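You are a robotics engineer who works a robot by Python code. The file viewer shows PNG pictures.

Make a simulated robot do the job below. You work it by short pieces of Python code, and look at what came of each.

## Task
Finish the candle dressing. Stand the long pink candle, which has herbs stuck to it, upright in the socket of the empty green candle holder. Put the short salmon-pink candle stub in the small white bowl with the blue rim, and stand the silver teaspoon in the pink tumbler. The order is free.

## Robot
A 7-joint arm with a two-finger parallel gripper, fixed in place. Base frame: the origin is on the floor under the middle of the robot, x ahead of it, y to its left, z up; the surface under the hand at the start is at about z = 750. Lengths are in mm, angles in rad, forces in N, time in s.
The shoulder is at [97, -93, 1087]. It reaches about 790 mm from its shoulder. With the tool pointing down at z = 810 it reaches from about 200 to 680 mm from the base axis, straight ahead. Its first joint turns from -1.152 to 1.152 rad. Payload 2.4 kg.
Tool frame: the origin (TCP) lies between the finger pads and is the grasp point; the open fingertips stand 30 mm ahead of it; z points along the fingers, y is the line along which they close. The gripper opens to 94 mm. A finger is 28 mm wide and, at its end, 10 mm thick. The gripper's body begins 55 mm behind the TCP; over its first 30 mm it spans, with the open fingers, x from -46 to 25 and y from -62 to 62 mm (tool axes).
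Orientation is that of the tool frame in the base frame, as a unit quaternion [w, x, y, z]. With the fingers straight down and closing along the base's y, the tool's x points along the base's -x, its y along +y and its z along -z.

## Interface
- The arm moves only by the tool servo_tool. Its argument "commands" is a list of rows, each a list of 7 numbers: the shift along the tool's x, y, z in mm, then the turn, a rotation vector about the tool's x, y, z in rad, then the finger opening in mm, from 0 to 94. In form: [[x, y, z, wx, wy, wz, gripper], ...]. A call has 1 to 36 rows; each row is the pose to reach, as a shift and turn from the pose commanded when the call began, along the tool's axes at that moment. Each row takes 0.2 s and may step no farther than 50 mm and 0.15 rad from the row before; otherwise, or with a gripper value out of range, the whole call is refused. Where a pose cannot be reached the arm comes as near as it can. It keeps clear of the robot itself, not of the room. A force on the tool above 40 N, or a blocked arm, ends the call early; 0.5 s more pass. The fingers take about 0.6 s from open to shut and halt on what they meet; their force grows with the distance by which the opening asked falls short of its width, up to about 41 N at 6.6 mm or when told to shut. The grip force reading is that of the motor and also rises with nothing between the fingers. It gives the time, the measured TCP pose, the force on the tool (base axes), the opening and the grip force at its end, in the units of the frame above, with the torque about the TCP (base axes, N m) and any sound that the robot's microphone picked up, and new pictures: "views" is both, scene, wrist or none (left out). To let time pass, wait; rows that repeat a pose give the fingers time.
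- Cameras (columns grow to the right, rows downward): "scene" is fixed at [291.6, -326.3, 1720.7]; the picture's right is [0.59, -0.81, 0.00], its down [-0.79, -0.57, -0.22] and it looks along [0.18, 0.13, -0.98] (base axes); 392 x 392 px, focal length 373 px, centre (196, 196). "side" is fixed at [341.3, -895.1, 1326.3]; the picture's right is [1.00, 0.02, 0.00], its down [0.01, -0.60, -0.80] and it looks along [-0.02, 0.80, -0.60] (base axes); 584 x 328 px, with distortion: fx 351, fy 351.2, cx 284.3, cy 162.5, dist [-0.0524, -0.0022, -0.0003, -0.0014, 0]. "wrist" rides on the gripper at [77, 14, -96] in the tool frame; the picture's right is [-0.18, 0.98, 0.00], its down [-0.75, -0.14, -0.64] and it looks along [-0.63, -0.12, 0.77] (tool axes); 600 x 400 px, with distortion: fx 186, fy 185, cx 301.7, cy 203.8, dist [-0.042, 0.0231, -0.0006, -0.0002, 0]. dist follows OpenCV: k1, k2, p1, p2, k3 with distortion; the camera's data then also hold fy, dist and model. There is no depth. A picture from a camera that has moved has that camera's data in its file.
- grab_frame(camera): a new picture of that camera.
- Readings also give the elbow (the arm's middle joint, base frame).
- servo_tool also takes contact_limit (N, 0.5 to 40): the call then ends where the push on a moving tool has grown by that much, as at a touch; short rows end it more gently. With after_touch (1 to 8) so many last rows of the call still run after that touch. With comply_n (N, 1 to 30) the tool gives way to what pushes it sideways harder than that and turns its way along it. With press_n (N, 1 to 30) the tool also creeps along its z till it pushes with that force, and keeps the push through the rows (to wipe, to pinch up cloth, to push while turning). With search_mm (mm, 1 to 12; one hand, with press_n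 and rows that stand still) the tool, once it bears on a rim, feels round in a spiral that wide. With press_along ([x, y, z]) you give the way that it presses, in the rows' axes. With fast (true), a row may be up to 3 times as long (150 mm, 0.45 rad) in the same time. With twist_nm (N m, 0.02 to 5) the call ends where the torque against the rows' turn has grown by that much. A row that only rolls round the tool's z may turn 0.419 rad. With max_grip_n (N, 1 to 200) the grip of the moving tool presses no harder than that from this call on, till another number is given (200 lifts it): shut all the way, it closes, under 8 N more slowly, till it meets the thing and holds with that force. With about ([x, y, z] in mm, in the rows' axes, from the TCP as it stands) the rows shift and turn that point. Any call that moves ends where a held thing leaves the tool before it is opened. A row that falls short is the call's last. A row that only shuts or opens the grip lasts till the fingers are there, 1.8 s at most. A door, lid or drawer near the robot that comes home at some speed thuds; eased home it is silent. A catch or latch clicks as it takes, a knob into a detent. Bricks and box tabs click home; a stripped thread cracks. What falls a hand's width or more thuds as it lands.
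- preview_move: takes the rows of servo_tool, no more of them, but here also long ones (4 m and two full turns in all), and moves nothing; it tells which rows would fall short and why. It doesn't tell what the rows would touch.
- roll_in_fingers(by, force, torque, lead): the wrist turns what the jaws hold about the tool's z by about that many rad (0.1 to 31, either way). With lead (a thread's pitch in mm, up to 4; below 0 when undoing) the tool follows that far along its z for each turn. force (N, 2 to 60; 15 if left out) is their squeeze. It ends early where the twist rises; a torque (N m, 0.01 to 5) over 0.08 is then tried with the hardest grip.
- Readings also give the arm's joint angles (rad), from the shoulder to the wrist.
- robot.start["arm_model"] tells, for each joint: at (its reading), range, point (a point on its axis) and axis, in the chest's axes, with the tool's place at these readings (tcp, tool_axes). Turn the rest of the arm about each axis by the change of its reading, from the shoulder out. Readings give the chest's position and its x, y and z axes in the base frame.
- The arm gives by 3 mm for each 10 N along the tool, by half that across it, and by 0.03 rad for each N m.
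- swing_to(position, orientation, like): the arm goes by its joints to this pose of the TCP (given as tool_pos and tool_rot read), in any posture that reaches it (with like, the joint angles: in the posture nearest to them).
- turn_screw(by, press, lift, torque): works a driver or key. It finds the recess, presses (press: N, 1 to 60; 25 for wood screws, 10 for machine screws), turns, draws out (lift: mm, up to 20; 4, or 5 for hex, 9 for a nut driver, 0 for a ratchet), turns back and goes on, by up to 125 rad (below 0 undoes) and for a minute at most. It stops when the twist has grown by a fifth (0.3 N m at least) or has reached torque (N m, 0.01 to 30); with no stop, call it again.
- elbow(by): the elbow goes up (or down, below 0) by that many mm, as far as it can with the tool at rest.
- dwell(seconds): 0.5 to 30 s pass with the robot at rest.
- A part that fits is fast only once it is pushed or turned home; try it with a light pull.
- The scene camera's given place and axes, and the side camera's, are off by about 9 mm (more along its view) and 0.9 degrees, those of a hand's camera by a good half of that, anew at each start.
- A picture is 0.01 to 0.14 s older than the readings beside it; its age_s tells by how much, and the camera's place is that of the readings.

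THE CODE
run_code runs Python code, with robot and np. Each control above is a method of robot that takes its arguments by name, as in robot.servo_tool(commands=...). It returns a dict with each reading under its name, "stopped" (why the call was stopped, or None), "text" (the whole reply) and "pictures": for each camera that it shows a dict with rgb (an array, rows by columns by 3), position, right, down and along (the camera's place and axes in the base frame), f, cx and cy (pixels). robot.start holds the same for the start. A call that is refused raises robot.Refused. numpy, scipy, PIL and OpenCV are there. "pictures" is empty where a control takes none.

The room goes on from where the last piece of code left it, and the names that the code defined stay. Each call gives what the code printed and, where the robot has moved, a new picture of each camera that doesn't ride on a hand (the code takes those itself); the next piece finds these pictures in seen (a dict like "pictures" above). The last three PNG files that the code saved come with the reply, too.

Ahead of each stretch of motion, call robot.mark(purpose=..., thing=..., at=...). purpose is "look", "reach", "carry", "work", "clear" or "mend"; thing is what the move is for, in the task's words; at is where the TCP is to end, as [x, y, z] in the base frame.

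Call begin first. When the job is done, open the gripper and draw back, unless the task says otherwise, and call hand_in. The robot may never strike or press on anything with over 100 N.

Request:
begin()

```text
The code runs in /workdir/runs/start0.
clock: 0.0
tool_pos: [255.9, -322.0, 1030.4]
tool_rot: [0.0, 0.0, 1.0, 0.001]
contact_force: [-0.2, -0.2, 0.5]
ft_torque: [-0.01, -0.03, -0.02]
gripper_width: 94.2
gripper_force: 0.1
joint angles: [0.764, 0.199, 0.161, 2.206, 0.0, 0.773, -0.965]
elbow: [137.4, -152.6, 1401.9]
chest position: [-0.4, -0.3, 1119.3]
chest axes: [[1.0, 0.0002, 0.0], [-0.0002, 1.0, 0.0], [0.0, 0.0, 1.0]]
at 0 s; pictures: scene, side
```

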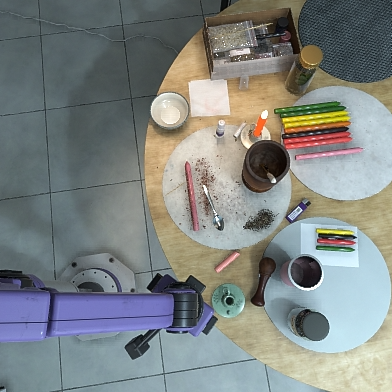

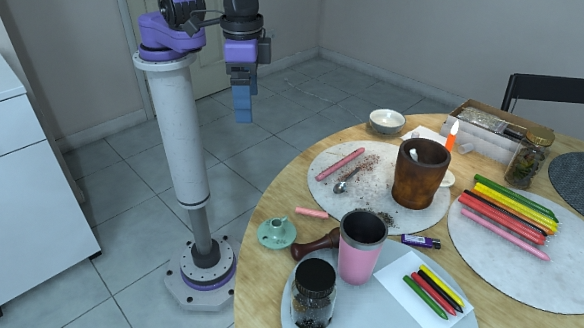

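```python
from PIL import Image
import cv2
print(robot.start.keys())
print(robot.start['arm_model'])
P=robot.start['pictures']
for k,v in P.items():
    print(k,{a:b for a,b in v.items() if a!='rgb'})
w=robot.grab_frame(camera='wrist')
print(w['text'])
W=w['pictures']['wrist']
print({a:b for a,b in W.items() if a!='rgb'})
def sv(img,name,box=None,s=3):
    im=Image.fromarray(img)
    if box: im=im.crop(box)
    im=im.resize((int(im.width*s),int(im.height*s)),Image.BICUBIC); im.save(name)
sv(P['scene']['rgb'],'a.png',(130,60,392,370),4)
sv(P['side']['rgb'],'b.png',(230,90,520,328),4)
sv(W['rgb'],'c.png',None,2)
```

```text
dict_keys(['stopped', 'text', 'clock', 'tool_pos', 'tool_rot', 'contact_force', 'ft_torque', 'gripper_width', 'gripper_force', 'joint angles', 'elbow', 'chest position', 'chest axes', 'pictures', 'arm_model'])
{'at': [0.76533, 0.19879, 0.16074, 2.20679, 0.0, 0.77388, -0.96429], 'range': [[-1.11701, 1.11701], [-2.25147, 2.25147], [-1.46608, 2.05949], [0.03491, 2.56563], [-2.86234, 2.86234], [-2.00713, 2.00713], [-3.00197, 3.00197]], 'point': [[0.0, 0.0, -113.0], [96.6, -92.8, -33.0], [96.6, -92.8, 0.0], [138.1, -152.6, 283.2], [183.2, -217.6, 240.2], [256.1, -322.6, 109.5], [256.1, -322.6, 46.5]], 'axis': [[0.0, 0.0, -1.0], [0.0, 0.0, -1.0], [0.8215, 0.5702, 0.0], [0.8215, 0.5702, 0.0], [0.3986, -0.5743, -0.7151], [0.8215, 0.5702, 0.0], [0.0001, -0.0001, -1.0]], 'slides': [False, False, False, False, False, False, False], 'tcp': [256.1, -322.6, -88.5], 'tool_axes': [[-1.0, -0.0002, -0.0001], [-0.0002, 1.0, -0.0001], [0.0001, -0.0001, -1.0]]}
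scene {'position': array([ 291.6, -326.3, 1720.7]), 'right': array([ 0.5871, -0.8095,  0.    ]), 'down': array([-0.7903, -0.5731, -0.2169]), 'along': array([ 0.1756,  0.1273, -0.9762]), 'f': 373.4, 'cx': 196.0, 'cy': 196.0, 'age_s': 0.065}
wrist {'position': array([ 180.4, -309.1, 1127.9]), 'right': array([1.837e-01, 9.830e-01, 3.000e-04]), 'down': array([ 0.754 , -0.1411,  0.6415]), 'along': array([ 0.6306, -0.1176, -0.7671]), 'f': 186.0, 'cx': 301.7, 'cy': 203.8, 'fy': 185.0, 'dist': array([-0.042 ,  0.0231, -0.0006, -0.0002,  0.    ]), 'model': 'radial', 'age_s': 0.026}
side {'position': array([ 341.3, -895.1, 1326.3]), 'right': array([0.9997, 0.0248, 0.    ]), 'down': array([ 0.0149, -0.602 , -0.7984]), 'along': array([-0.0198,  0.7981, -0.6022]), 'f': 351.0, 'cx': 284.3, 'cy': 162.5, 'fy': 351.2, 'dist': array([-0.0524, -0.0022, -0.0003, -0.0014,  0.    ]), 'model': 'radial', 'age_s': 0.082}
taken
{'position': array([ 180.4, -309.1, 1127.9]), 'right': array([1.837e-01, 9.830e-01, 3.000e-04]), 'down': array([ 0.754 , -0.1411,  0.6415]), 'along': array([ 0.6306, -0.1176, -0.7671]), 'f': 186.0, 'cx': 301.7, 'cy': 203.8, 'fy': 185.0, 'dist': array([-0.042 ,  0.0231, -0.0006, -0.0002,  0.    ]), 'model': 'radial', 'age_s': 0.026}
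at 0 s; pictures: a.png, b.png, c.png
```

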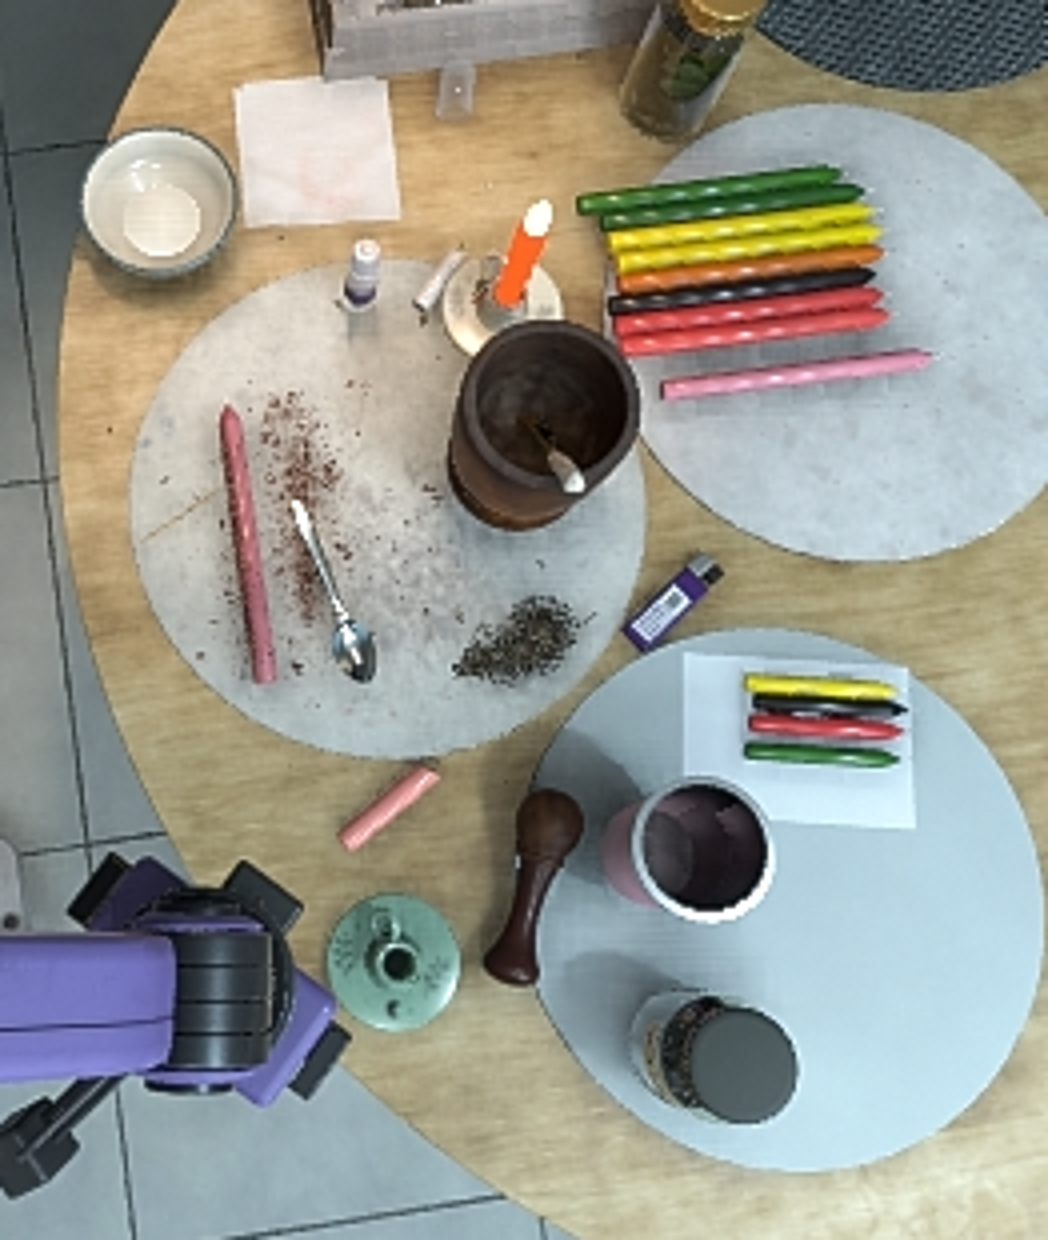

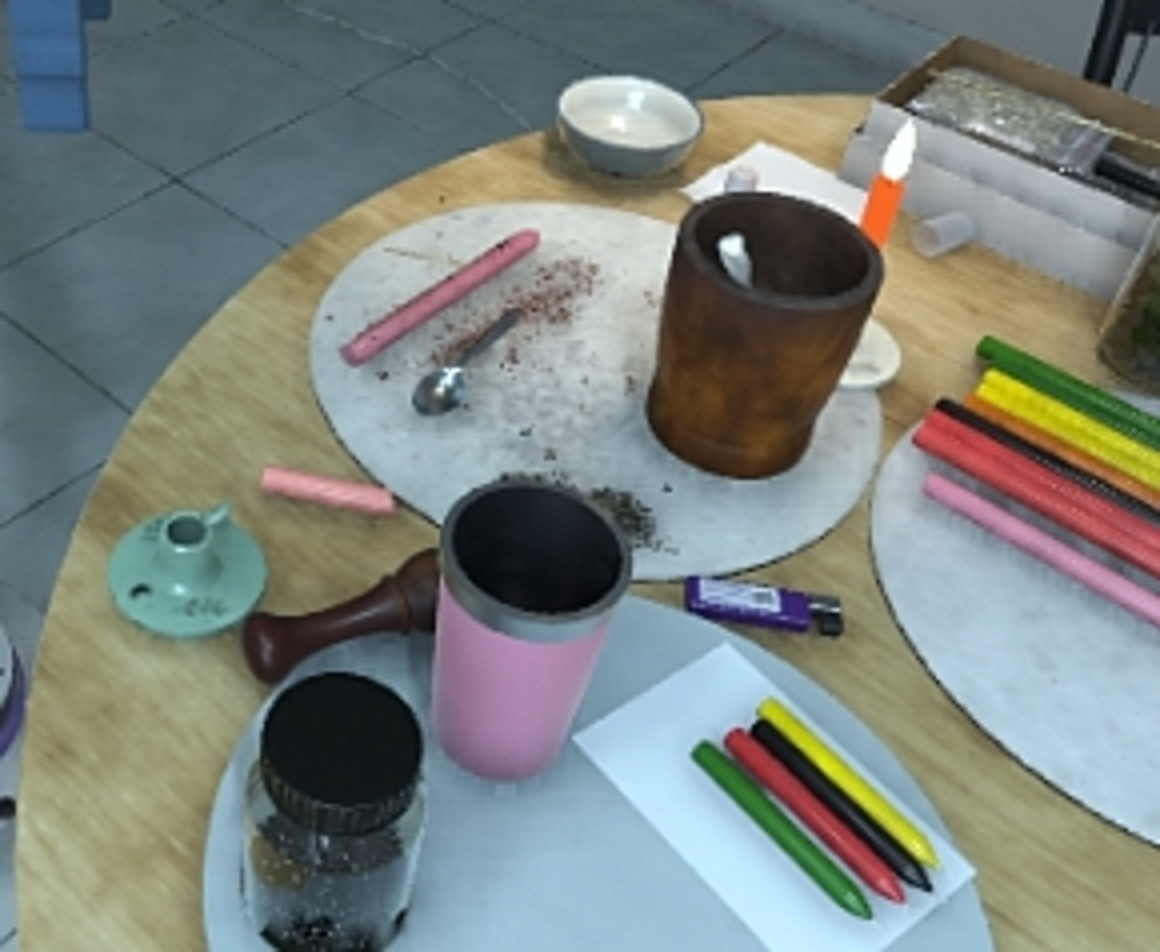

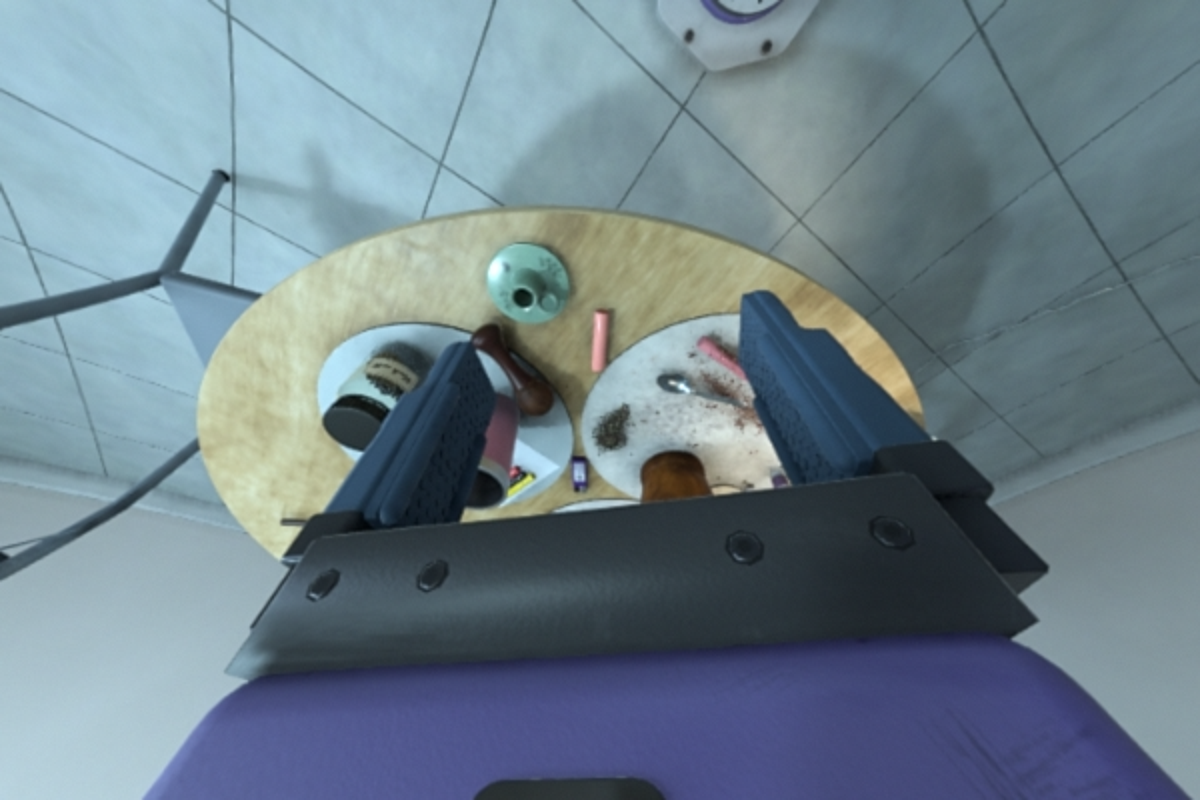

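```python
from scipy.spatial.transform import Rotation as Rot
from scipy.optimize import least_squares
np.set_printoptions(precision=3,suppress=True)
def K(c): return np.array([[c['f'],0,c['cx']],[0,c.get('fy',c['f']),c['cy']],[0,0,1.]])
def D(c): return np.array(c.get('dist',np.zeros(5)),float)
def Rm(c):
    M=np.array([c['right'],c['down'],c['along']],float)
    u,s,v=np.linalg.svd(M); return u@v
def ray(c,uv):
    p=cv2.undistortPointsIter(np.array([[uv]],float),K(c),D(c),None,None,(3,50,1e-9))[0,0]
    d=Rm(c).T@np.array([p[0],p[1],1]); return np.array(c['position'],float),d/np.linalg.norm(d)
def onz(c,uv,z):
    o,d=ray(c,uv); return o+d*(z-o[2])/d[2]
def proj(c,X):
    X=np.atleast_2d(np.array(X,float)); Xc=(X-c['position'])@Rm(c).T
    return cv2.projectPoints(Xc,np.zeros(3),np.zeros(3),K(c),D(c))[0][:,0].squeeze()
def tri(obs):
    A=np.zeros((3,3));b=np.zeros(3)
    for c,uv in obs:
        o,d=ray(c,uv); M=np.eye(3)-np.outer(d,d);A+=M;b+=M@o
    X=np.linalg.solve(A,b)
    return X,[np.round(proj(c,X)-uv,1) for c,uv in obs]
S0=P['scene'];D0=P['side'];W0=W
def sa(x,y): return np.array([130+x/4-.5,60+y/4-.5])
def sb(x,y): return np.array([230+x/4-.5,90+y/4-.5])
def sc(x,y): return np.array([x/2-.5,y/2-.5])
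pts={'socket':(sa(397,963),sb(186,531),sc(523,297)),
'stubA':(sa(347,842),sb(265,479),sc(601,311)),
'stubB':(sa(434,772),sb(394,503),sc(598,371)),
'candbase':(sa(265,681),sb(349,356),sc(701,343)),
'candtip':(sa(228,406),sb(539,235),None),
'spoonbowl':(sa(354,652),sb(439,391),sc(674,383)),
'spoonend':(sa(297,502),sb(518,312),None),
'bowl':(sa(159,202),sb(630,113),None),
'tumb':(sa(702,848),sb(537,549),None),
'mortar':(sa(549,407),sb(780,249),None),
'jar':(sa(745,1065),sb(341,738),sc(351,426)),
'flame':(sa(543,202),sb(910,120),None),
'lighter':(sa(672,605),sb(760,604),sc(580,473)),
}
for k,v in pts.items():
    o=[(c,u) for c,u in zip((S0,D0,W0),v) if u is not None]
    print(k,*tri(o[:2]), '|',*(tri(o) if len(o)>2 else ''))
sv(W0['rgb'],'a.png',(220,100,400,230),7)
sv(S0['rgb'],'b.png',(170,150,260,325),7)
sv(D0['rgb'],'c.png',(245,135,400,260),8)
```

```text
socket [ 305.155 -416.206  817.073] [array([ 1.8, -3. ]), array([-4. ,  0.1])] | [ 303.83  -410.934  808.074] [array([-0.7, -4. ]), array([-4.5,  1.3]), array([-2.1,  2.1])]
stubA [ 345.216 -353.596  791.856] [array([ 1.7, -2.5]), array([-3.4,  0.1])] | [ 343.709 -347.188  781.925] [array([-1. , -3.4]), array([-4.1,  1.3]), array([-2.1,  2.5])]
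stubB [ 411.922 -372.877  794.596] [array([ 2. , -2.7]), array([-3.9,  0.2])] | [ 412.142 -365.441  783.456] [array([-0.9, -4.2]), array([-4.4,  1.4]), array([-2.6,  1.8])]
candbase [ 394.941 -255.792  797.452] [array([ 1.7, -2.3]), array([-3. ,  0.2])] | [ 393.847 -249.964  789.862] [array([-0.5, -2.9]), array([-3.7,  1.1]), array([-1.7,  2.2])]
candtip [ 525.346 -132.586  800.666] [array([ 1.9, -2.3]), array([-2.9,  0.3])] |
spoonbowl [ 442.934 -290.531  801.149] [array([ 2.1, -2.6]), array([-3.7,  0.3])] | [ 442.498 -282.52   789.625] [array([-0.9, -3.6]), array([-4.6,  1.7]), array([-2.1,  2.7])]
spoonend [ 501.764 -204.78   792.268] [array([ 2. , -2.4]), array([-3.2,  0.3])] |
bowl [603.376 -21.48  829.936] [array([ 2. , -2.3]), array([-2.9,  0.4])] |
tumb [ 450.198 -507.055  905.932] [array([ 2.7, -3.2]), array([-5.7,  0.3])] |
mortar [ 605.858 -304.836  912.039] [array([ 2.9, -2.8]), array([-4.6,  0.7])] |
jar [ 369.95  -587.672  892.117] [array([ 2.1, -3.2]), array([-5.5,  0.2])] | [ 368.758 -585.347  880.865] [array([-0.8, -4. ]), array([-6.7,  3.4]), array([-0.8,  3.3])]
flame [ 688.565 -237.03   950.154] [array([ 2.8, -2.6]), array([-4.1,  0.8])] |
lighter [ 587.039 -436.765  792.458] [array([ 2.5, -2.4]), array([-4.6,  0.3])] | [ 591.344 -428.612  775.815] [array([-1.1, -4.4]), array([-5.4,  2.7]), array([-2.2,  2.1])]
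at 0 s; pictures: a.png, b.png, c.png
```

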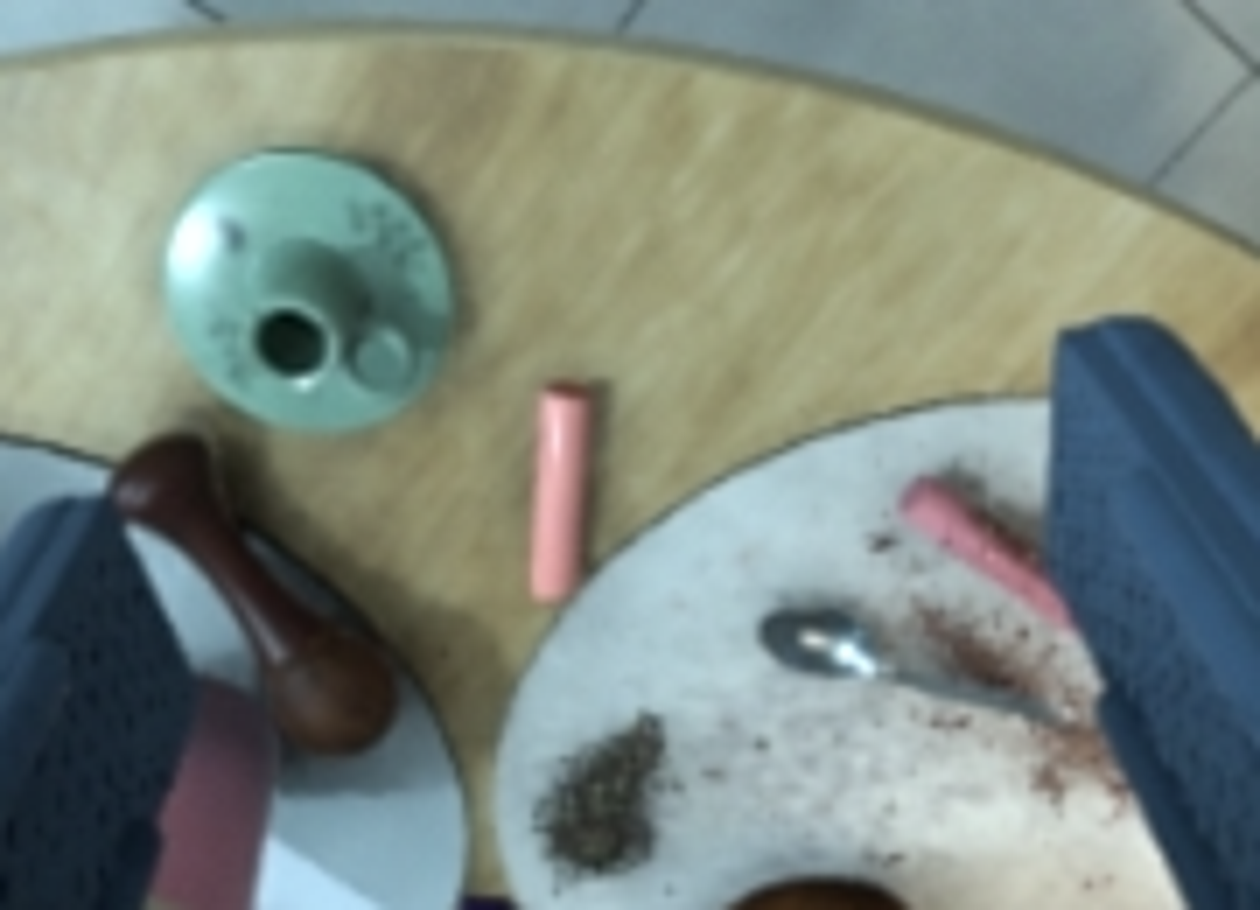

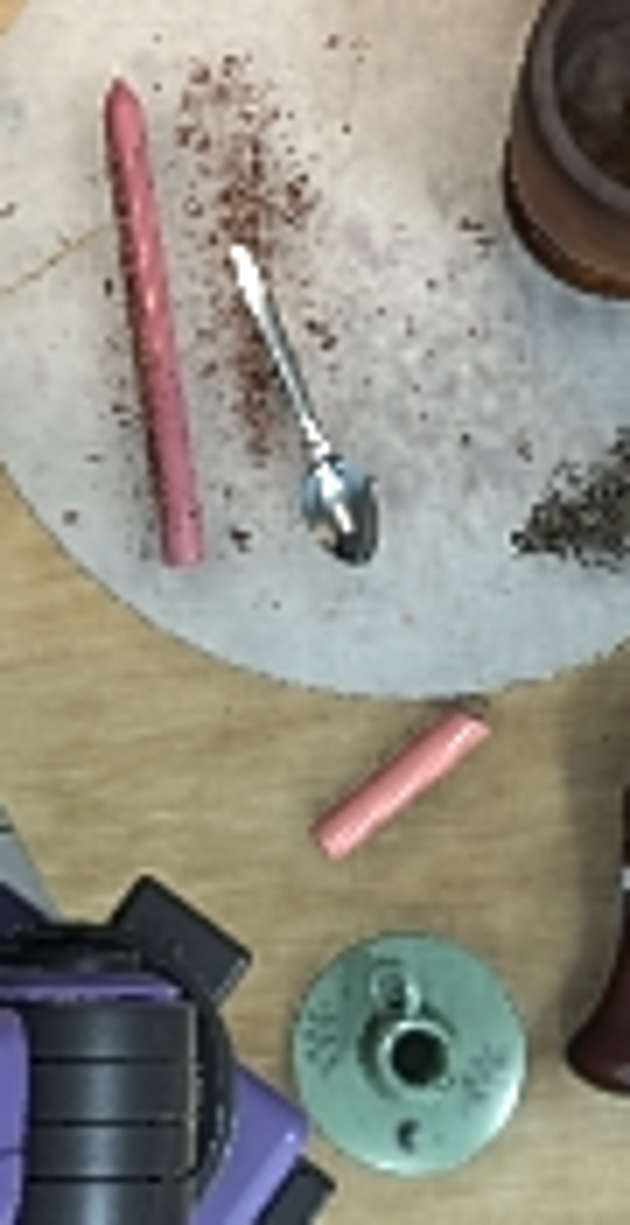

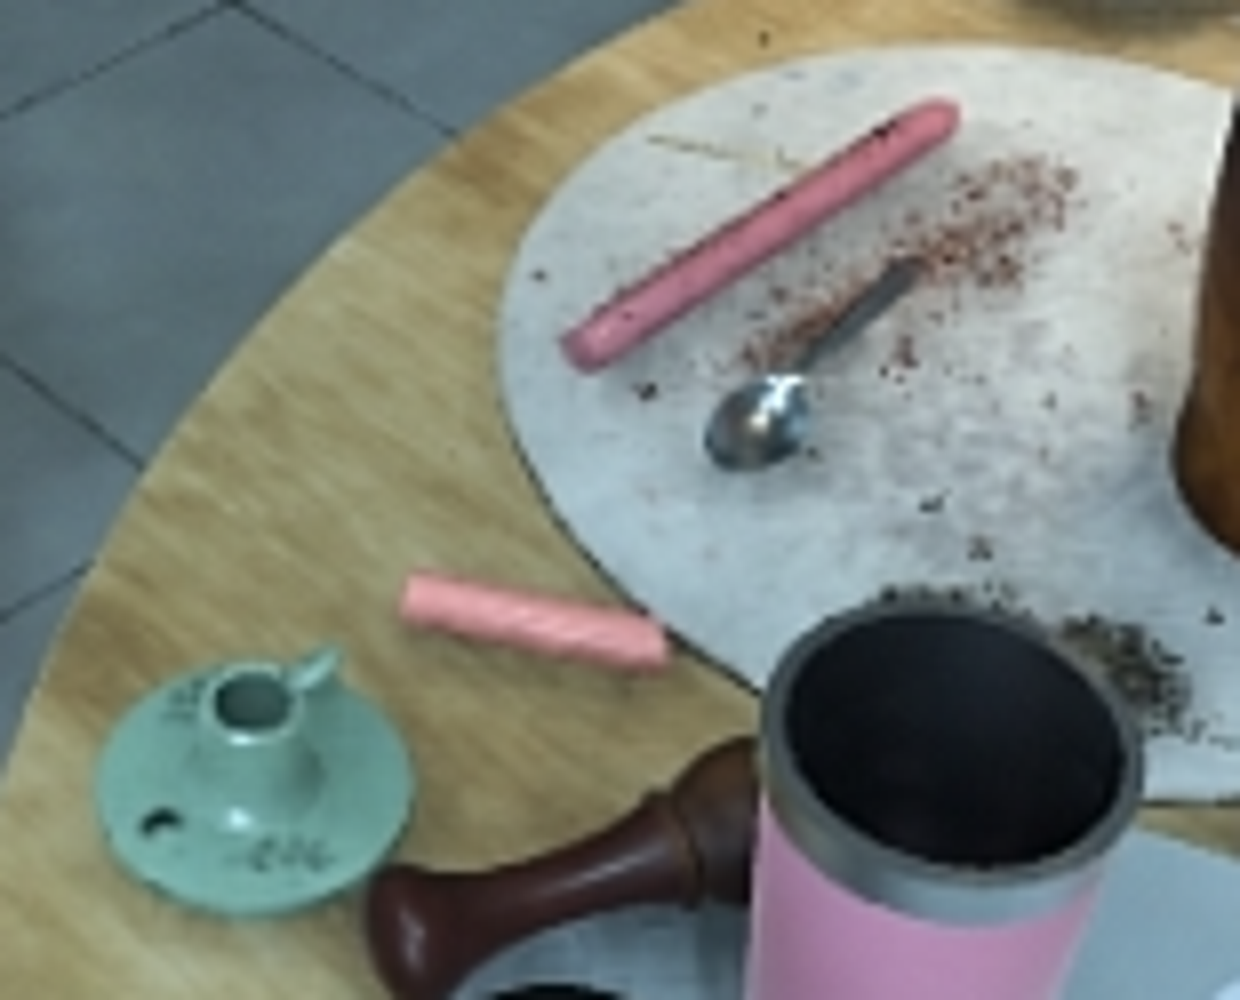

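```python
def avg(cam,n=6):
    fr=[robot.grab_frame(camera=cam)['pictures'][cam] for i in range(n)]
    c=dict(fr[-1]); c['rgb']=np.clip(np.mean([f['rgb'].astype(float) for f in fr],0)+.5,0,255).astype(np.uint8)
    c['sd']=np.std([f['rgb'].astype(float) for f in fr],0).mean()
    return c
S0=avg('scene');D0=avg('side');W0=avg('wrist')
print(S0['sd'],D0['sd'],W0['sd'])
sv(D0['rgb'],'a.png',(190,0,300,135),8)
sv(D0['rgb'],'b.png',(0,60,400,328),3.5)
sv(S0['rgb'],'c.png',(0,0,300,392),3.5)
for p in [(255.9-14,-322-57,1000.4),(255.9+14,-322-57,1000.4),(255.9-14,-322+47,1000.4),(255.9+14,-322+47,1000.4)]:
    print((proj(D0,p)+.5-[190,0])*8)
```

```text
0.6789966957862208 0.6730909833203803 3.7223089794187314
[ 360.259 1064.81 ]
[ 488.634 1066.419]
[418.566 840.271]
[531.542 841.448]
at 0 s; pictures: a.png, b.png, c.png
```

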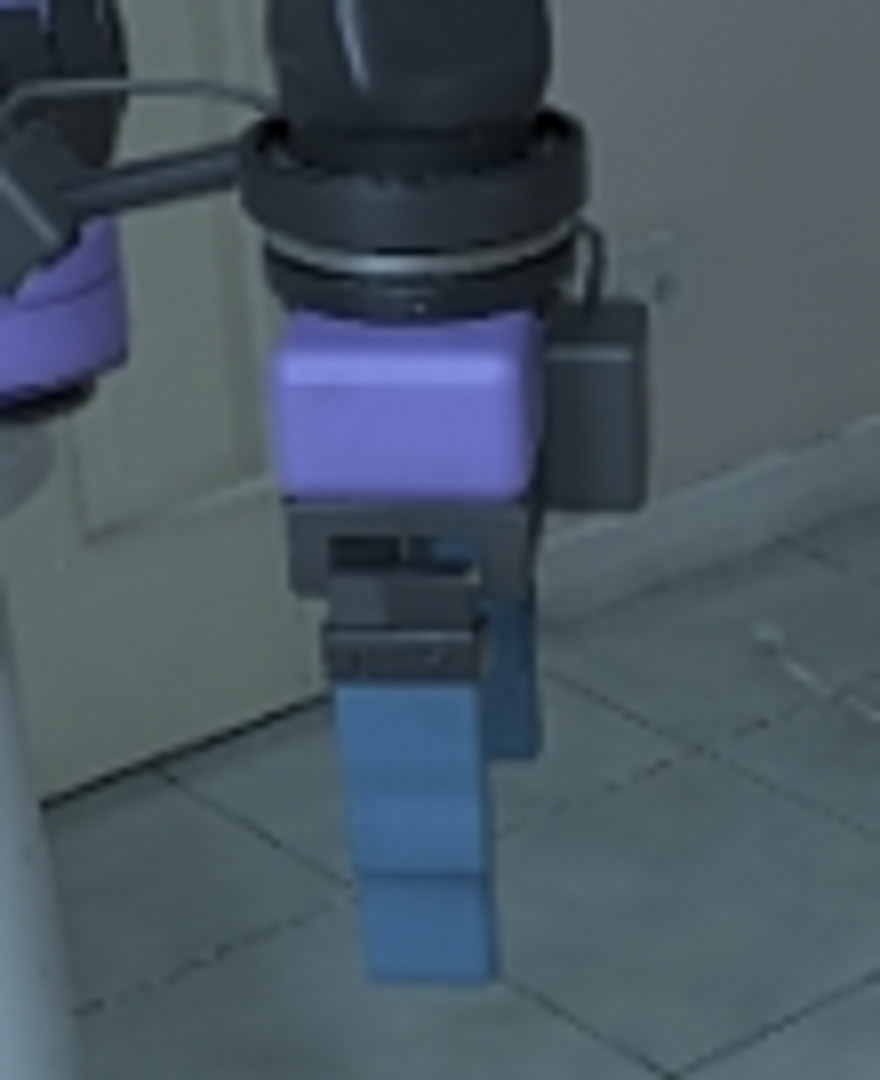

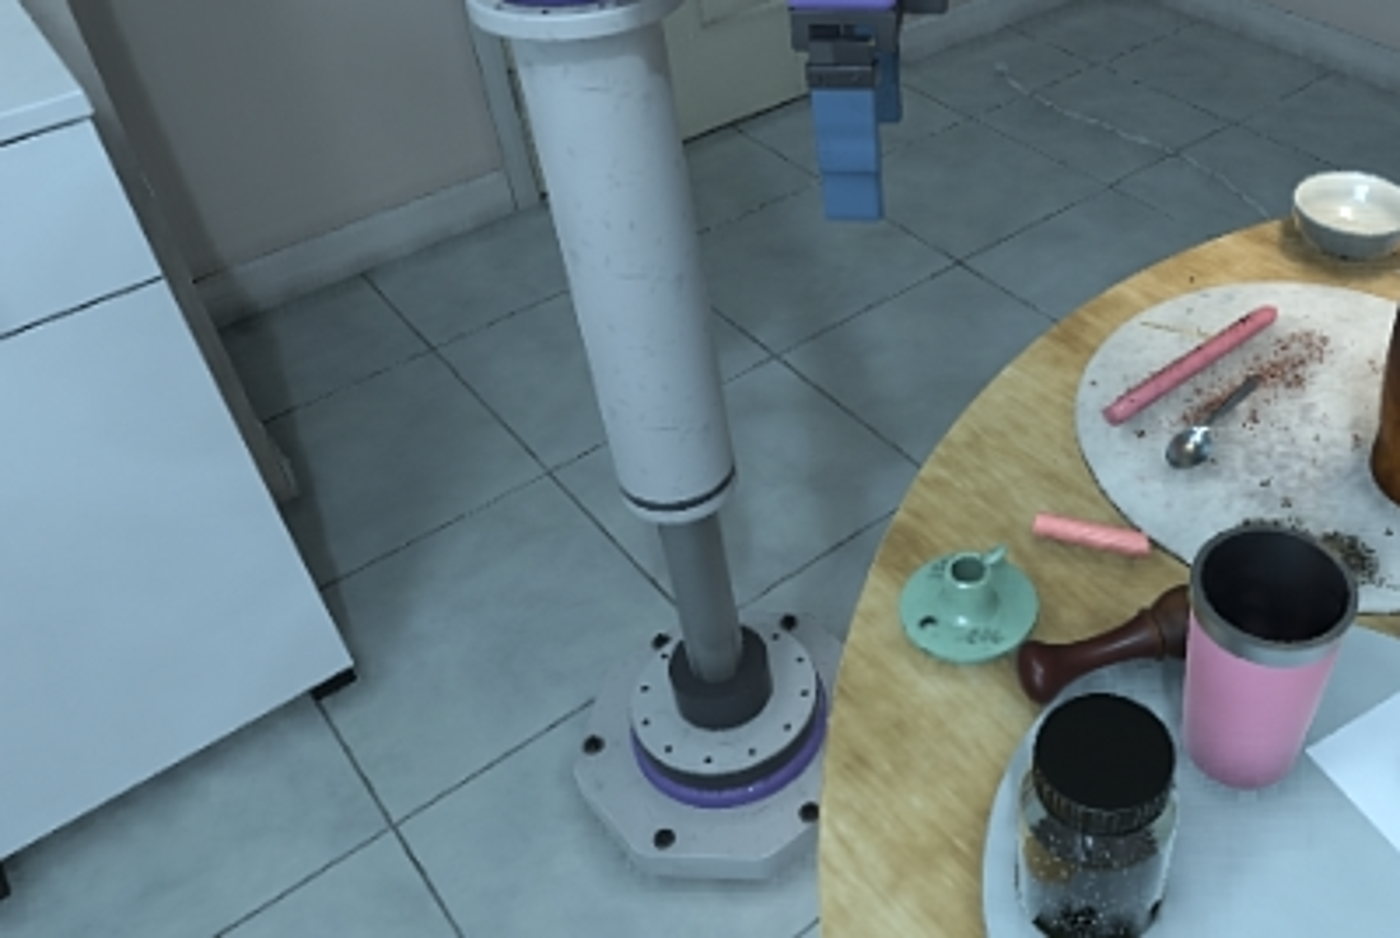

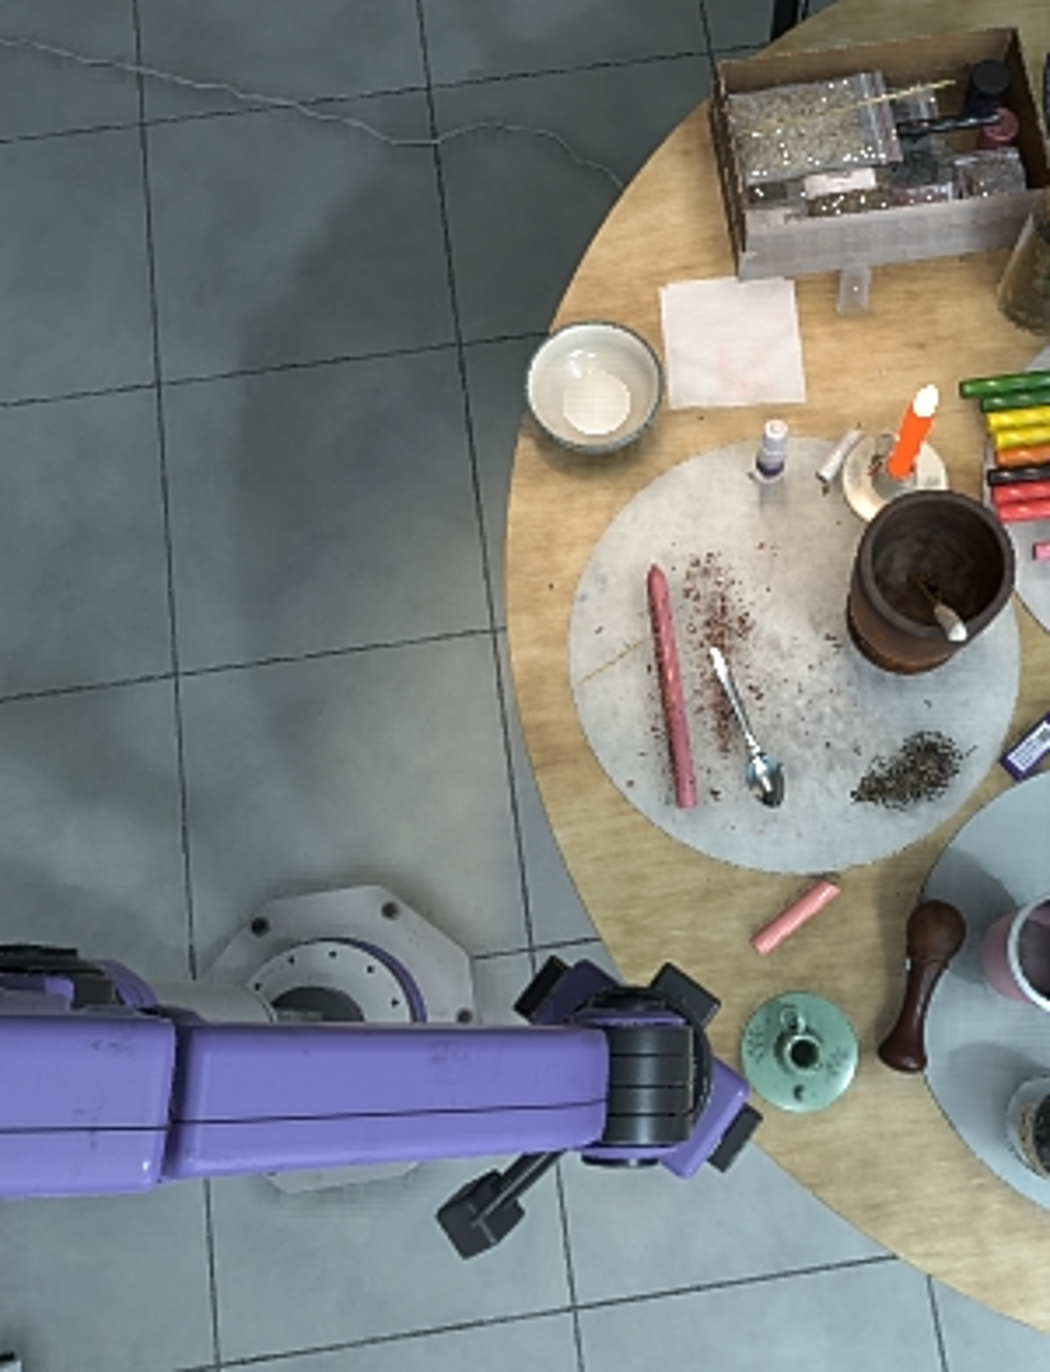

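```python
def px(x,y,ox=0,oy=0,s=1): return np.array([ox+x/s-.5,oy+y/s-.5])
for p in [(176,675),(158,385),(141,122),(461,345),(430,88),(495,630),(533,949),(710,52),(574,1308)]: print('S',p,onz(S0,px(*p,0,0,3.5),0))
for p in [(434,347),(550,472),(776,356),(958,262),(1111,186),(394,826)]: print('D',p,onz(D0,px(*p,0,60,3.5)+[0,8],0))
for p in [(683,108),(441,164),(799,220),(232,207),(1057,168),(228,17),(883,303)]: print('W',p,onz(W0,px(*p,0,0,2),0))
for p in [(260,927),(391,910),(465,1017)]: print('S',p,onz(S0,px(*p,0,0,3.5),30))
for p in [(660,640),(789,622),(809,812),(663,838),(593,744)]: print('D',p,onz(D0,px(*p,0,60,3.5)+[0,8],30))
for p in [(689,36),(766,47)]: print('W',p,onz(W0,px(*p,0,0,2),30))
def Rq(q): return Rot.from_quat([q[1],q[2],q[3],q[0]]).as_matrix()
R0=Rq(robot.start['tool_rot']);p0=np.array(robot.start['tool_pos'])
for t in [(14,47,30),(14,57,30),(14,-47,30),(14,-57,30),(-14,47,30),(-14,-47,30)]:
    print(t,(proj(W0,p0+R0@t)+.5-[140,120])*4)
print(R0.T@(W0['position']-p0), Rm(W0)@R0)
print(robot.start['tool_rot'],robot.start['tool_pos'])
sv(W0['rgb'],'a.png',(140,120,500,300),4)
```

```text
S (176, 675) [209.304 468.442   0.   ]
S (158, 385) [515.866 766.792   0.   ]
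S (141, 122) [ 822.212 1066.324    0.   ]
S (461, 345) [817.521 456.225   0.   ]
S (430, 88) [1120.796  753.192   -0.   ]
S (495, 630) [512.198 157.965   0.   ]
S (533, 949) [ 204.007 -142.996    0.   ]
S (710, 52) [1418.083  449.041    0.   ]
S (574, 1308) [-107.929 -444.637    0.   ]
D (434, 347) [-703.575  794.779    0.   ]
D (550, 472) [-393.078  482.441    0.   ]
D (776, 356) [-86.928 784.874   0.   ]
D (958, 262) [ 216.805 1087.861    0.   ]
D (1111, 186) [ 528.409 1387.154    0.   ]
D (394, 826) [-392.259 -126.628   -0.   ]
W (683, 108) [ 221.29  -126.049    0.   ]
W (441, 164) [ 219.973 -743.728    0.   ]
W (799, 220) [527.351 181.438   0.   ]
W (232, 207) [  208.774 -1352.516     0.   ]
W (1057, 168) [529.368 803.704   0.   ]
W (228, 17) [  -85.418 -1055.85      0.   ]
W (883, 303) [833.623 487.276   0.   ]
S (260, 927) [ 23.271 151.937  30.   ]
S (391, 910) [137.886  30.291  30.   ]
S (465, 1017) [  88.938 -127.988   30.   ]
D (660, 640) [-129.551  137.106   30.   ]
D (789, 622) [ 36.566 172.612  30.   ]
D (809, 812) [ 103.807 -106.995   30.   ]
D (663, 838) [ -58.568 -145.543   30.   ]
D (593, 744) [-173.844  -24.433   30.   ]
W (689, 36) [ 104.179 -112.847   30.   ]
W (766, 47) [151.599  48.168  30.   ]
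(14, 47, 30) [898.653 114.389]
(14, 57, 30) [955.543 105.007]
(14, -47, 30) [403.816 198.644]
(14, -57, 30) [356.047 207.059]
(-14, 47, 30) [895.198 243.648]
(-14, -47, 30) [453.726 310.079]
[ 75.5    13.095 -97.474] [[-0.184  0.983  0.002]
 [-0.754 -0.14  -0.642]
 [-0.631 -0.119  0.767]]
[0.0, 0.0, 1.0, 0.001] [255.9, -322.0, 1030.4]
at 0 s; pictures: a.png
```

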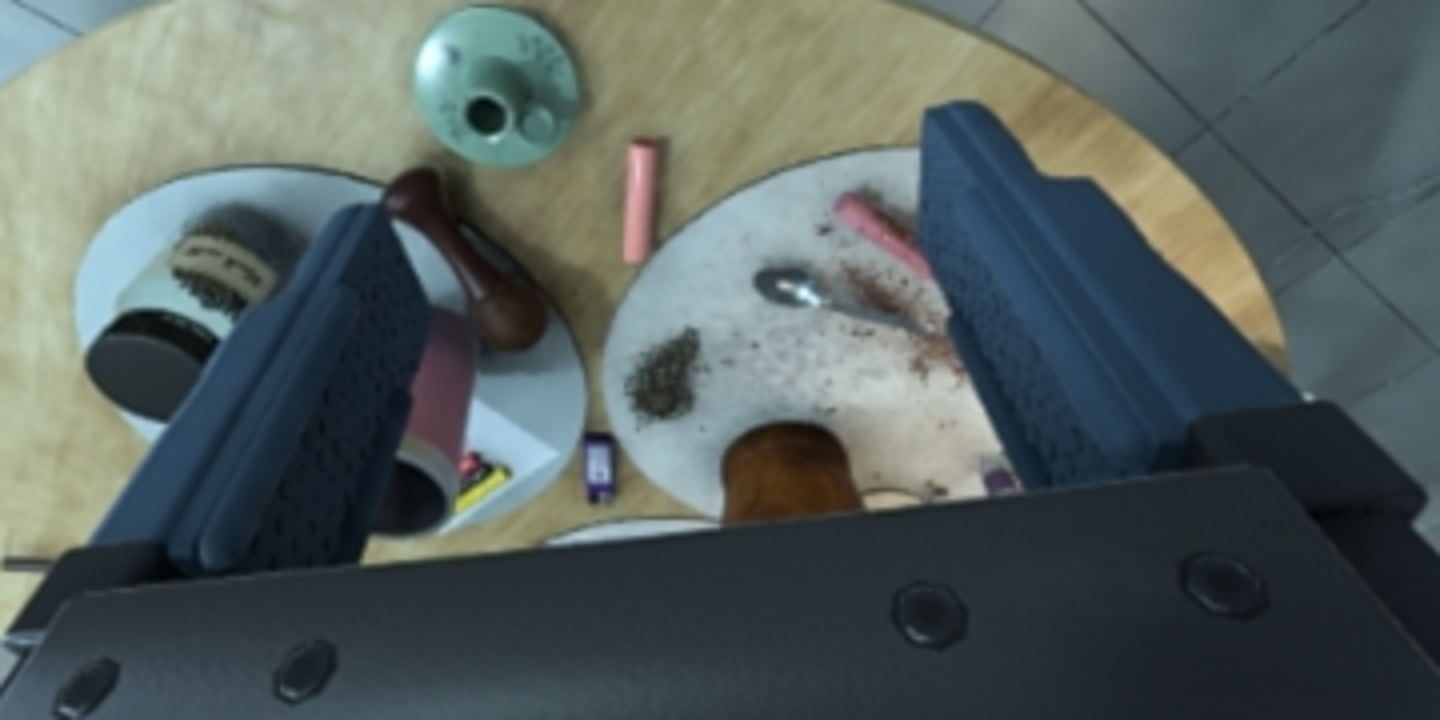

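```python
def corr(c,x):
    # x: shift (camera axes), rotvec (camera axes)
    M=Rm(c); d=dict(c); d['position']=np.array(c['position'])+M.T@x[:3]
    M2=Rot.from_rotvec(x[3:6]).as_matrix()@M
    d['right'],d['down'],d['along']=M2; return d
V={'S0':('S',S0),'D0':('D',D0),'W0':('W',W0)}
OBS=[]  # (view,name,uv,sigma)
def ob(v,n,uv,s=.6): OBS.append((v,n,np.array(uv,float),s))
def gi(X):
    a=np.array([[306,305],[306,-305]]).T; return tuple(np.round(np.linalg.solve(a,X[:2]-[212,-135])).astype(int))
for p in [(176,675),(158,385),(141,122),(461,345),(430,88),(495,630),(533,949),(710,52),(574,1308)]:
    u=px(*p,0,0,3.5); ob('S0',('g',)+gi(onz(S0,u,0)),u)
for p in [(434,347),(550,472),(776,356),(958,262),(1111,186),(394,826)]:
    u=px(*p,0,60,3.5); ob('D0',('g',)+gi(onz(D0,u+[0,8],0)),u)
for p in [(683,108),(441,164),(799,220),(232,207),(1057,168),(228,17),(883,303)]:
    u=px(*p,0,0,2); ob('W0',('g',)+gi(onz(W0,u,0)),u)
for p,k in [((260,927),1),((391,910),0),((465,1017),5)]: ob('S0',('b',k),px(*p,0,0,3.5))
for p,k in [((660,640),2),((789,622),1),((809,812),5),((663,838),4),((593,744),3)]: ob('D0',('b',k),px(*p,0,60,3.5))
for p,k in [((689,36),5),((766,47),0)]: ob('W0',('b',k),px(*p,0,0,2))
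for t,p in [((14,-57,30),(368,982)),((-14,-57,30),(490,982)),((-14,47,30),(538,760))]: ob('D0',('k',)+tuple(p0+R0@t),px(*p,190,0,8),1.)
for t,p in [((14,47,30),(925,110)),((14,57,30),(975,101)),((14,-47,30),(385,203)),((14,-57,30),(338,209))]: ob('W0',('k',)+tuple(p0+R0@t),px(*p,140,120,4),3.)
for k,v in pts.items():
    for vn,u in zip(('S0','D0','W0'),v):
        if u is not None: ob(vn,k,u,.5 if k in('socket','bowl','tumb','mortar') else 1.)
ZP={'stubA':(758,6),'candbase':(760,6)}
X0={}
def BA(verbose=True):
    global CX,PT
    names=sorted({n for v,n,u,s in OBS if isinstance(n,str)})
    x0=np.r_[np.zeros(18),212,-135,np.pi/4,432,0.28,160,30]
    for n in names:
        o=[(V[v][1],u) for v,m,u,s in OBS if m==n]
        x0=np.r_[x0,tri(o)[0] if len(o)>1 else onz(*o[0],755)]
    def res(x,full=False):
        cx={'S':x[:6],'D':x[6:12],'W':x[12:18]}
        r=[];out=[]
        for vn,(t,c) in V.items():
            oo=[o for o in OBS if o[0]==vn]
            if not oo: continue
            XX=[]
            for v,n,u,s in oo:
                if isinstance(n,str): i=25+3*names.index(n); X=x[i:i+3]
                elif n[0]=='g':
                    a=x[20];X=np.r_[x[18:20]+x[21]*(n[1]*np.array([np.cos(a),np.sin(a)])+n[2]*np.array([np.sin(a),-np.cos(a)])),0]
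                elif n[0]=='b': a=x[22]+n[1]*np.pi/3; X=[x[23]*np.cos(a),x[23]*np.sin(a),x[24]]
                else: X=n[1:]
                XX.append(X)
            e=np.atleast_2d(proj(corr(c,cx[t]),XX))-np.array([o[2] for o in oo])
            r+=list((e/np.array([o[3] for o in oo])[:,None]).ravel()); out+=[(o[0],o[1],ee) for o,ee in zip(oo,e)]
        for t,f in (('S',1),('D',1),('W',.55)): r+=list(cx[t]/(f*np.array([6,6,12,.012,.012,.012])))
        for n,(z,s) in ZP.items(): r.append((x[25+3*names.index(n)+2]-z)/s)
        return out if full else np.array(r)
    s=least_squares(res,x0,x_scale='jac',loss='soft_l1',f_scale=2)
    x=s.x; sd=np.sqrt(np.diag(np.linalg.pinv(s.jac.T@s.jac,1e-18)))
    CX={'S':x[:6],'D':x[6:12],'W':x[12:18]}; PT={n:x[25+3*i:28+3*i] for i,n in enumerate(names)}
    if verbose:
        print(s.cost,CX,'sdW',sd[12:18],x[18:25])
        for i,n in enumerate(names): print(n,PT[n].round(1),sd[25+3*i:28+3*i].round(1))
        print([(v,n,e.round(1)) for v,n,e in res(x,True) if np.abs(e).max()>1.3])
BA()
AM=robot.start['arm_model']; CH=np.array(robot.start['chest position'])
def FK(q,allp=False):
    R=np.eye(3);t=np.zeros(3);ps=[]
    for i in range(7):
        a=np.array(AM['axis'][i]);a/=np.linalg.norm(a);p=np.array(AM['point'][i])
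        ps.append(R@p+t+CH)
        Ri=Rot.from_rotvec(a*(q[i]-AM['at'][i])).as_matrix()
        t=t+R@(p-Ri@p);R=R@Ri
    P_=R@AM['tcp']+t+CH;Rt=R@np.array(AM['tool_axes']).T
    return (P_,Rt,ps) if allp else (P_,Rt)
LIM=np.array(AM['range'])
def IK(p,R,q0):
    q0=np.clip(q0,LIM[:,0]+.02,LIM[:,1]-.02)
    def f(q):
        a,b=FK(q); return np.r_[a-p,300*Rot.from_matrix(b@R.T).as_rotvec(),.5*(q-q0)]
    s=least_squares(f,q0,bounds=(LIM[:,0],LIM[:,1])); return s.x,np.linalg.norm(s.fun[:6])
def TR(yaw,pitch=0):
    # yaw: heading of tool -x when pointing down; pitch>0 swings the fingers out toward that heading
    return (Rot.from_euler('z',yaw,degrees=True)*Rot.from_euler('y',-pitch,degrees=True)).as_matrix()@np.diag([-1.,1,-1])
```

```text
23.78793406259389 {'S': array([-3.805, -3.618, -4.951, -0.015, -0.003,  0.009]), 'D': array([-5.829,  6.879,  2.951,  0.018, -0.007,  0.005]), 'W': array([ 0.538, -1.577,  8.624,  0.003,  0.002, -0.   ])} sdW [1.038 1.048 2.088 0.002 0.003 0.003] [ 227.46  -130.163    0.784  433.768    0.234  165.233   48.602]
bowl [625.1   9.  786.8] [2.9 3.4 3.2]
candbase [ 406.1 -243.6  761.4] [2.1 2.2 3.2]
candtip [ 542.5 -110.5  759.1] [3.1 4.  5. ]
flame [ 711.2 -219.1  920.8] [3.8 3.6 3.7]
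jar [ 376.8 -588.8  866.8] [2.  2.5 2.5]
lighter [ 607.7 -428.   754.8] [3.1 2.8 3.4]
mortar [ 624.7 -291.3  881.8] [2.7 2.5 2.4]
socket [ 311.9 -411.8  785. ] [1.3 1.5 1.9]
spoonbowl [ 455.8 -277.6  763.4] [2.4 2.3 3.5]
spoonend [ 517.6 -187.3  752.2] [2.8 3.7 4.8]
stubA [ 353.4 -345.4  756.1] [1.8 1.9 3. ]
stubB [ 423.9 -364.   759.1] [2.2 2.2 3.3]
tumb [ 461.7 -503.8  879.6] [1.9 2.2 2.1]
[('W0', ('g', np.int64(-2), np.int64(2)), array([0.6, 2.6])), ('W0', ('g', np.int64(-2), np.int64(1)), array([-0.1, -1.4])), ('W0', ('k', np.float64(241.9), np.float64(-274.94009405990596), np.float64(1000.4940599059402)), array([-2.6, -1.1])), ('W0', ('k', np.float64(241.9), np.float64(-264.94011405988596), np.float64(1000.5140598859402)), array([ 0.2, -1.4])), ('W0', ('k', np.float64(241.9), np.float64(-368.9399060600939), np.float64(1000.30606009394)), array([ 0.5, -1.7])), ('W0', 'jar', array([1.3, 2. ]))]
at 0 s; pictures: none, as the robot has not moved
```

```python
from scipy.interpolate import PchipInterpolator, CubicSpline
from scipy.spatial.transform import Slerp
LAST=robot.start
def cur(): return np.array(LAST['tool_pos'],float),Rq(LAST['tool_rot'])
GR=94.
def path(wps,step=42,astep=.13,start=None,ease=True,sm=.12):
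    p,R=cur() if start is None else start[:2]
    g0=GR if start is None else start[2]
    ps=[p]+[np.array(w[0],float) for w in wps];Rs=Rot.from_matrix([R]+[w[1] for w in wps]);gs=[g0]+[w[2] for w in wps]
    t=[0]
    for i in range(1,len(ps)): t.append(t[-1]+max(np.linalg.norm(ps[i]-ps[i-1])/step,(Rs[i]*Rs[i-1].inv()).magnitude()/astep,1e-3))
    T=t[-1]
    tt=np.linspace(0,T,400)
    PP=PchipInterpolator(t,np.array(ps))(tt) if len(ps)>2 else ps[0]+np.outer(tt/T,ps[1]-ps[0])
    RR=Slerp(t,Rs)(tt);GG=np.interp(tt,t,gs)
    ds=np.maximum(np.linalg.norm(np.diff(PP,axis=0),axis=1)/step,(RR[1:]*RR[:-1].inv()).magnitude()/astep)
    s=np.r_[0,np.cumsum(ds)]
    n=1
    while True:
        v=np.array([min(1,(i+.7)/2.2,(n-i-.4)/2.4) if ease else 1 for i in range(n)])
        if v.sum()>=s[-1]: break
        n+=1
    ti=np.clip(np.interp(np.cumsum(v)/v.sum()*s[-1],s,tt),0,T)
    sl=Slerp(t,Rs)
    return [(np.array([np.interp(x,tt,PP[:,k]) for k in range(3)]),sl(x).as_matrix(),float(np.interp(x,tt,GG))) for x in ti]
def rows(pp):
    p,R=cur()
    return [[float(x) for x in np.r_[R.T@(a-p),Rot.from_matrix(R.T@b).as_rotvec(),g]] for a,b,g in pp]
def run(rw,**k):
    global LAST,GR
    LAST=robot.servo_tool(commands=rw,**k);GR=rw[-1][6];print(LAST['text']);return LAST
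def go(wps,step=42,astep=.13,**k): return run(rows(path(wps,step,astep)),**k)
def snap(n,cam='wrist',N=6):
    c=avg(cam,N);c['tp'],c['tR']=cur();V[n]=({'wrist':'W','side':'D','scene':'S'}[cam],c);return c
def C(n): return corr(V[n][1],CX[V[n][0]])
tgt=[388.5,-354.7,845]
robot.mark(purpose='reach',thing='short salmon-pink candle stub',at=[388.5,-354.7,783])
go([(tgt,TR(-15),46)])
W1=snap('W1');D1=snap('D1','side');S1=snap('S1','scene')
sv(W1['rgb'],'a.png',(0,0,600,280),2.6)
sv(D1['rgb'],'b.png',(245,135,400,260),8)
```

```text
clock: 2.4
tool_pos: [390.7, -356.5, 846.4]
tool_rot: [0.001, 0.129, 0.992, 0.002]
contact_force: [-0.1, 0.6, -0.2]
ft_torque: [0.01, 0.01, -0.01]
gripper_width: 44.9
gripper_force: 0.0
joint angles: [0.616, 0.166, 0.934, 1.733, 0.003, 0.473, -0.529]
elbow: [285.8, -252.3, 1267.7]
joints allow a turn about the tool's z of: [3.665, -2.618]
chest position: [-0.4, -0.3, 1119.3]
chest axes: [[1.0, 0.0, 0.0], [0.0, 1.0, 0.0], [0.0, 0.0, 1.0]]
at 2 s; pictures: scene, side, a.png, b.png
```

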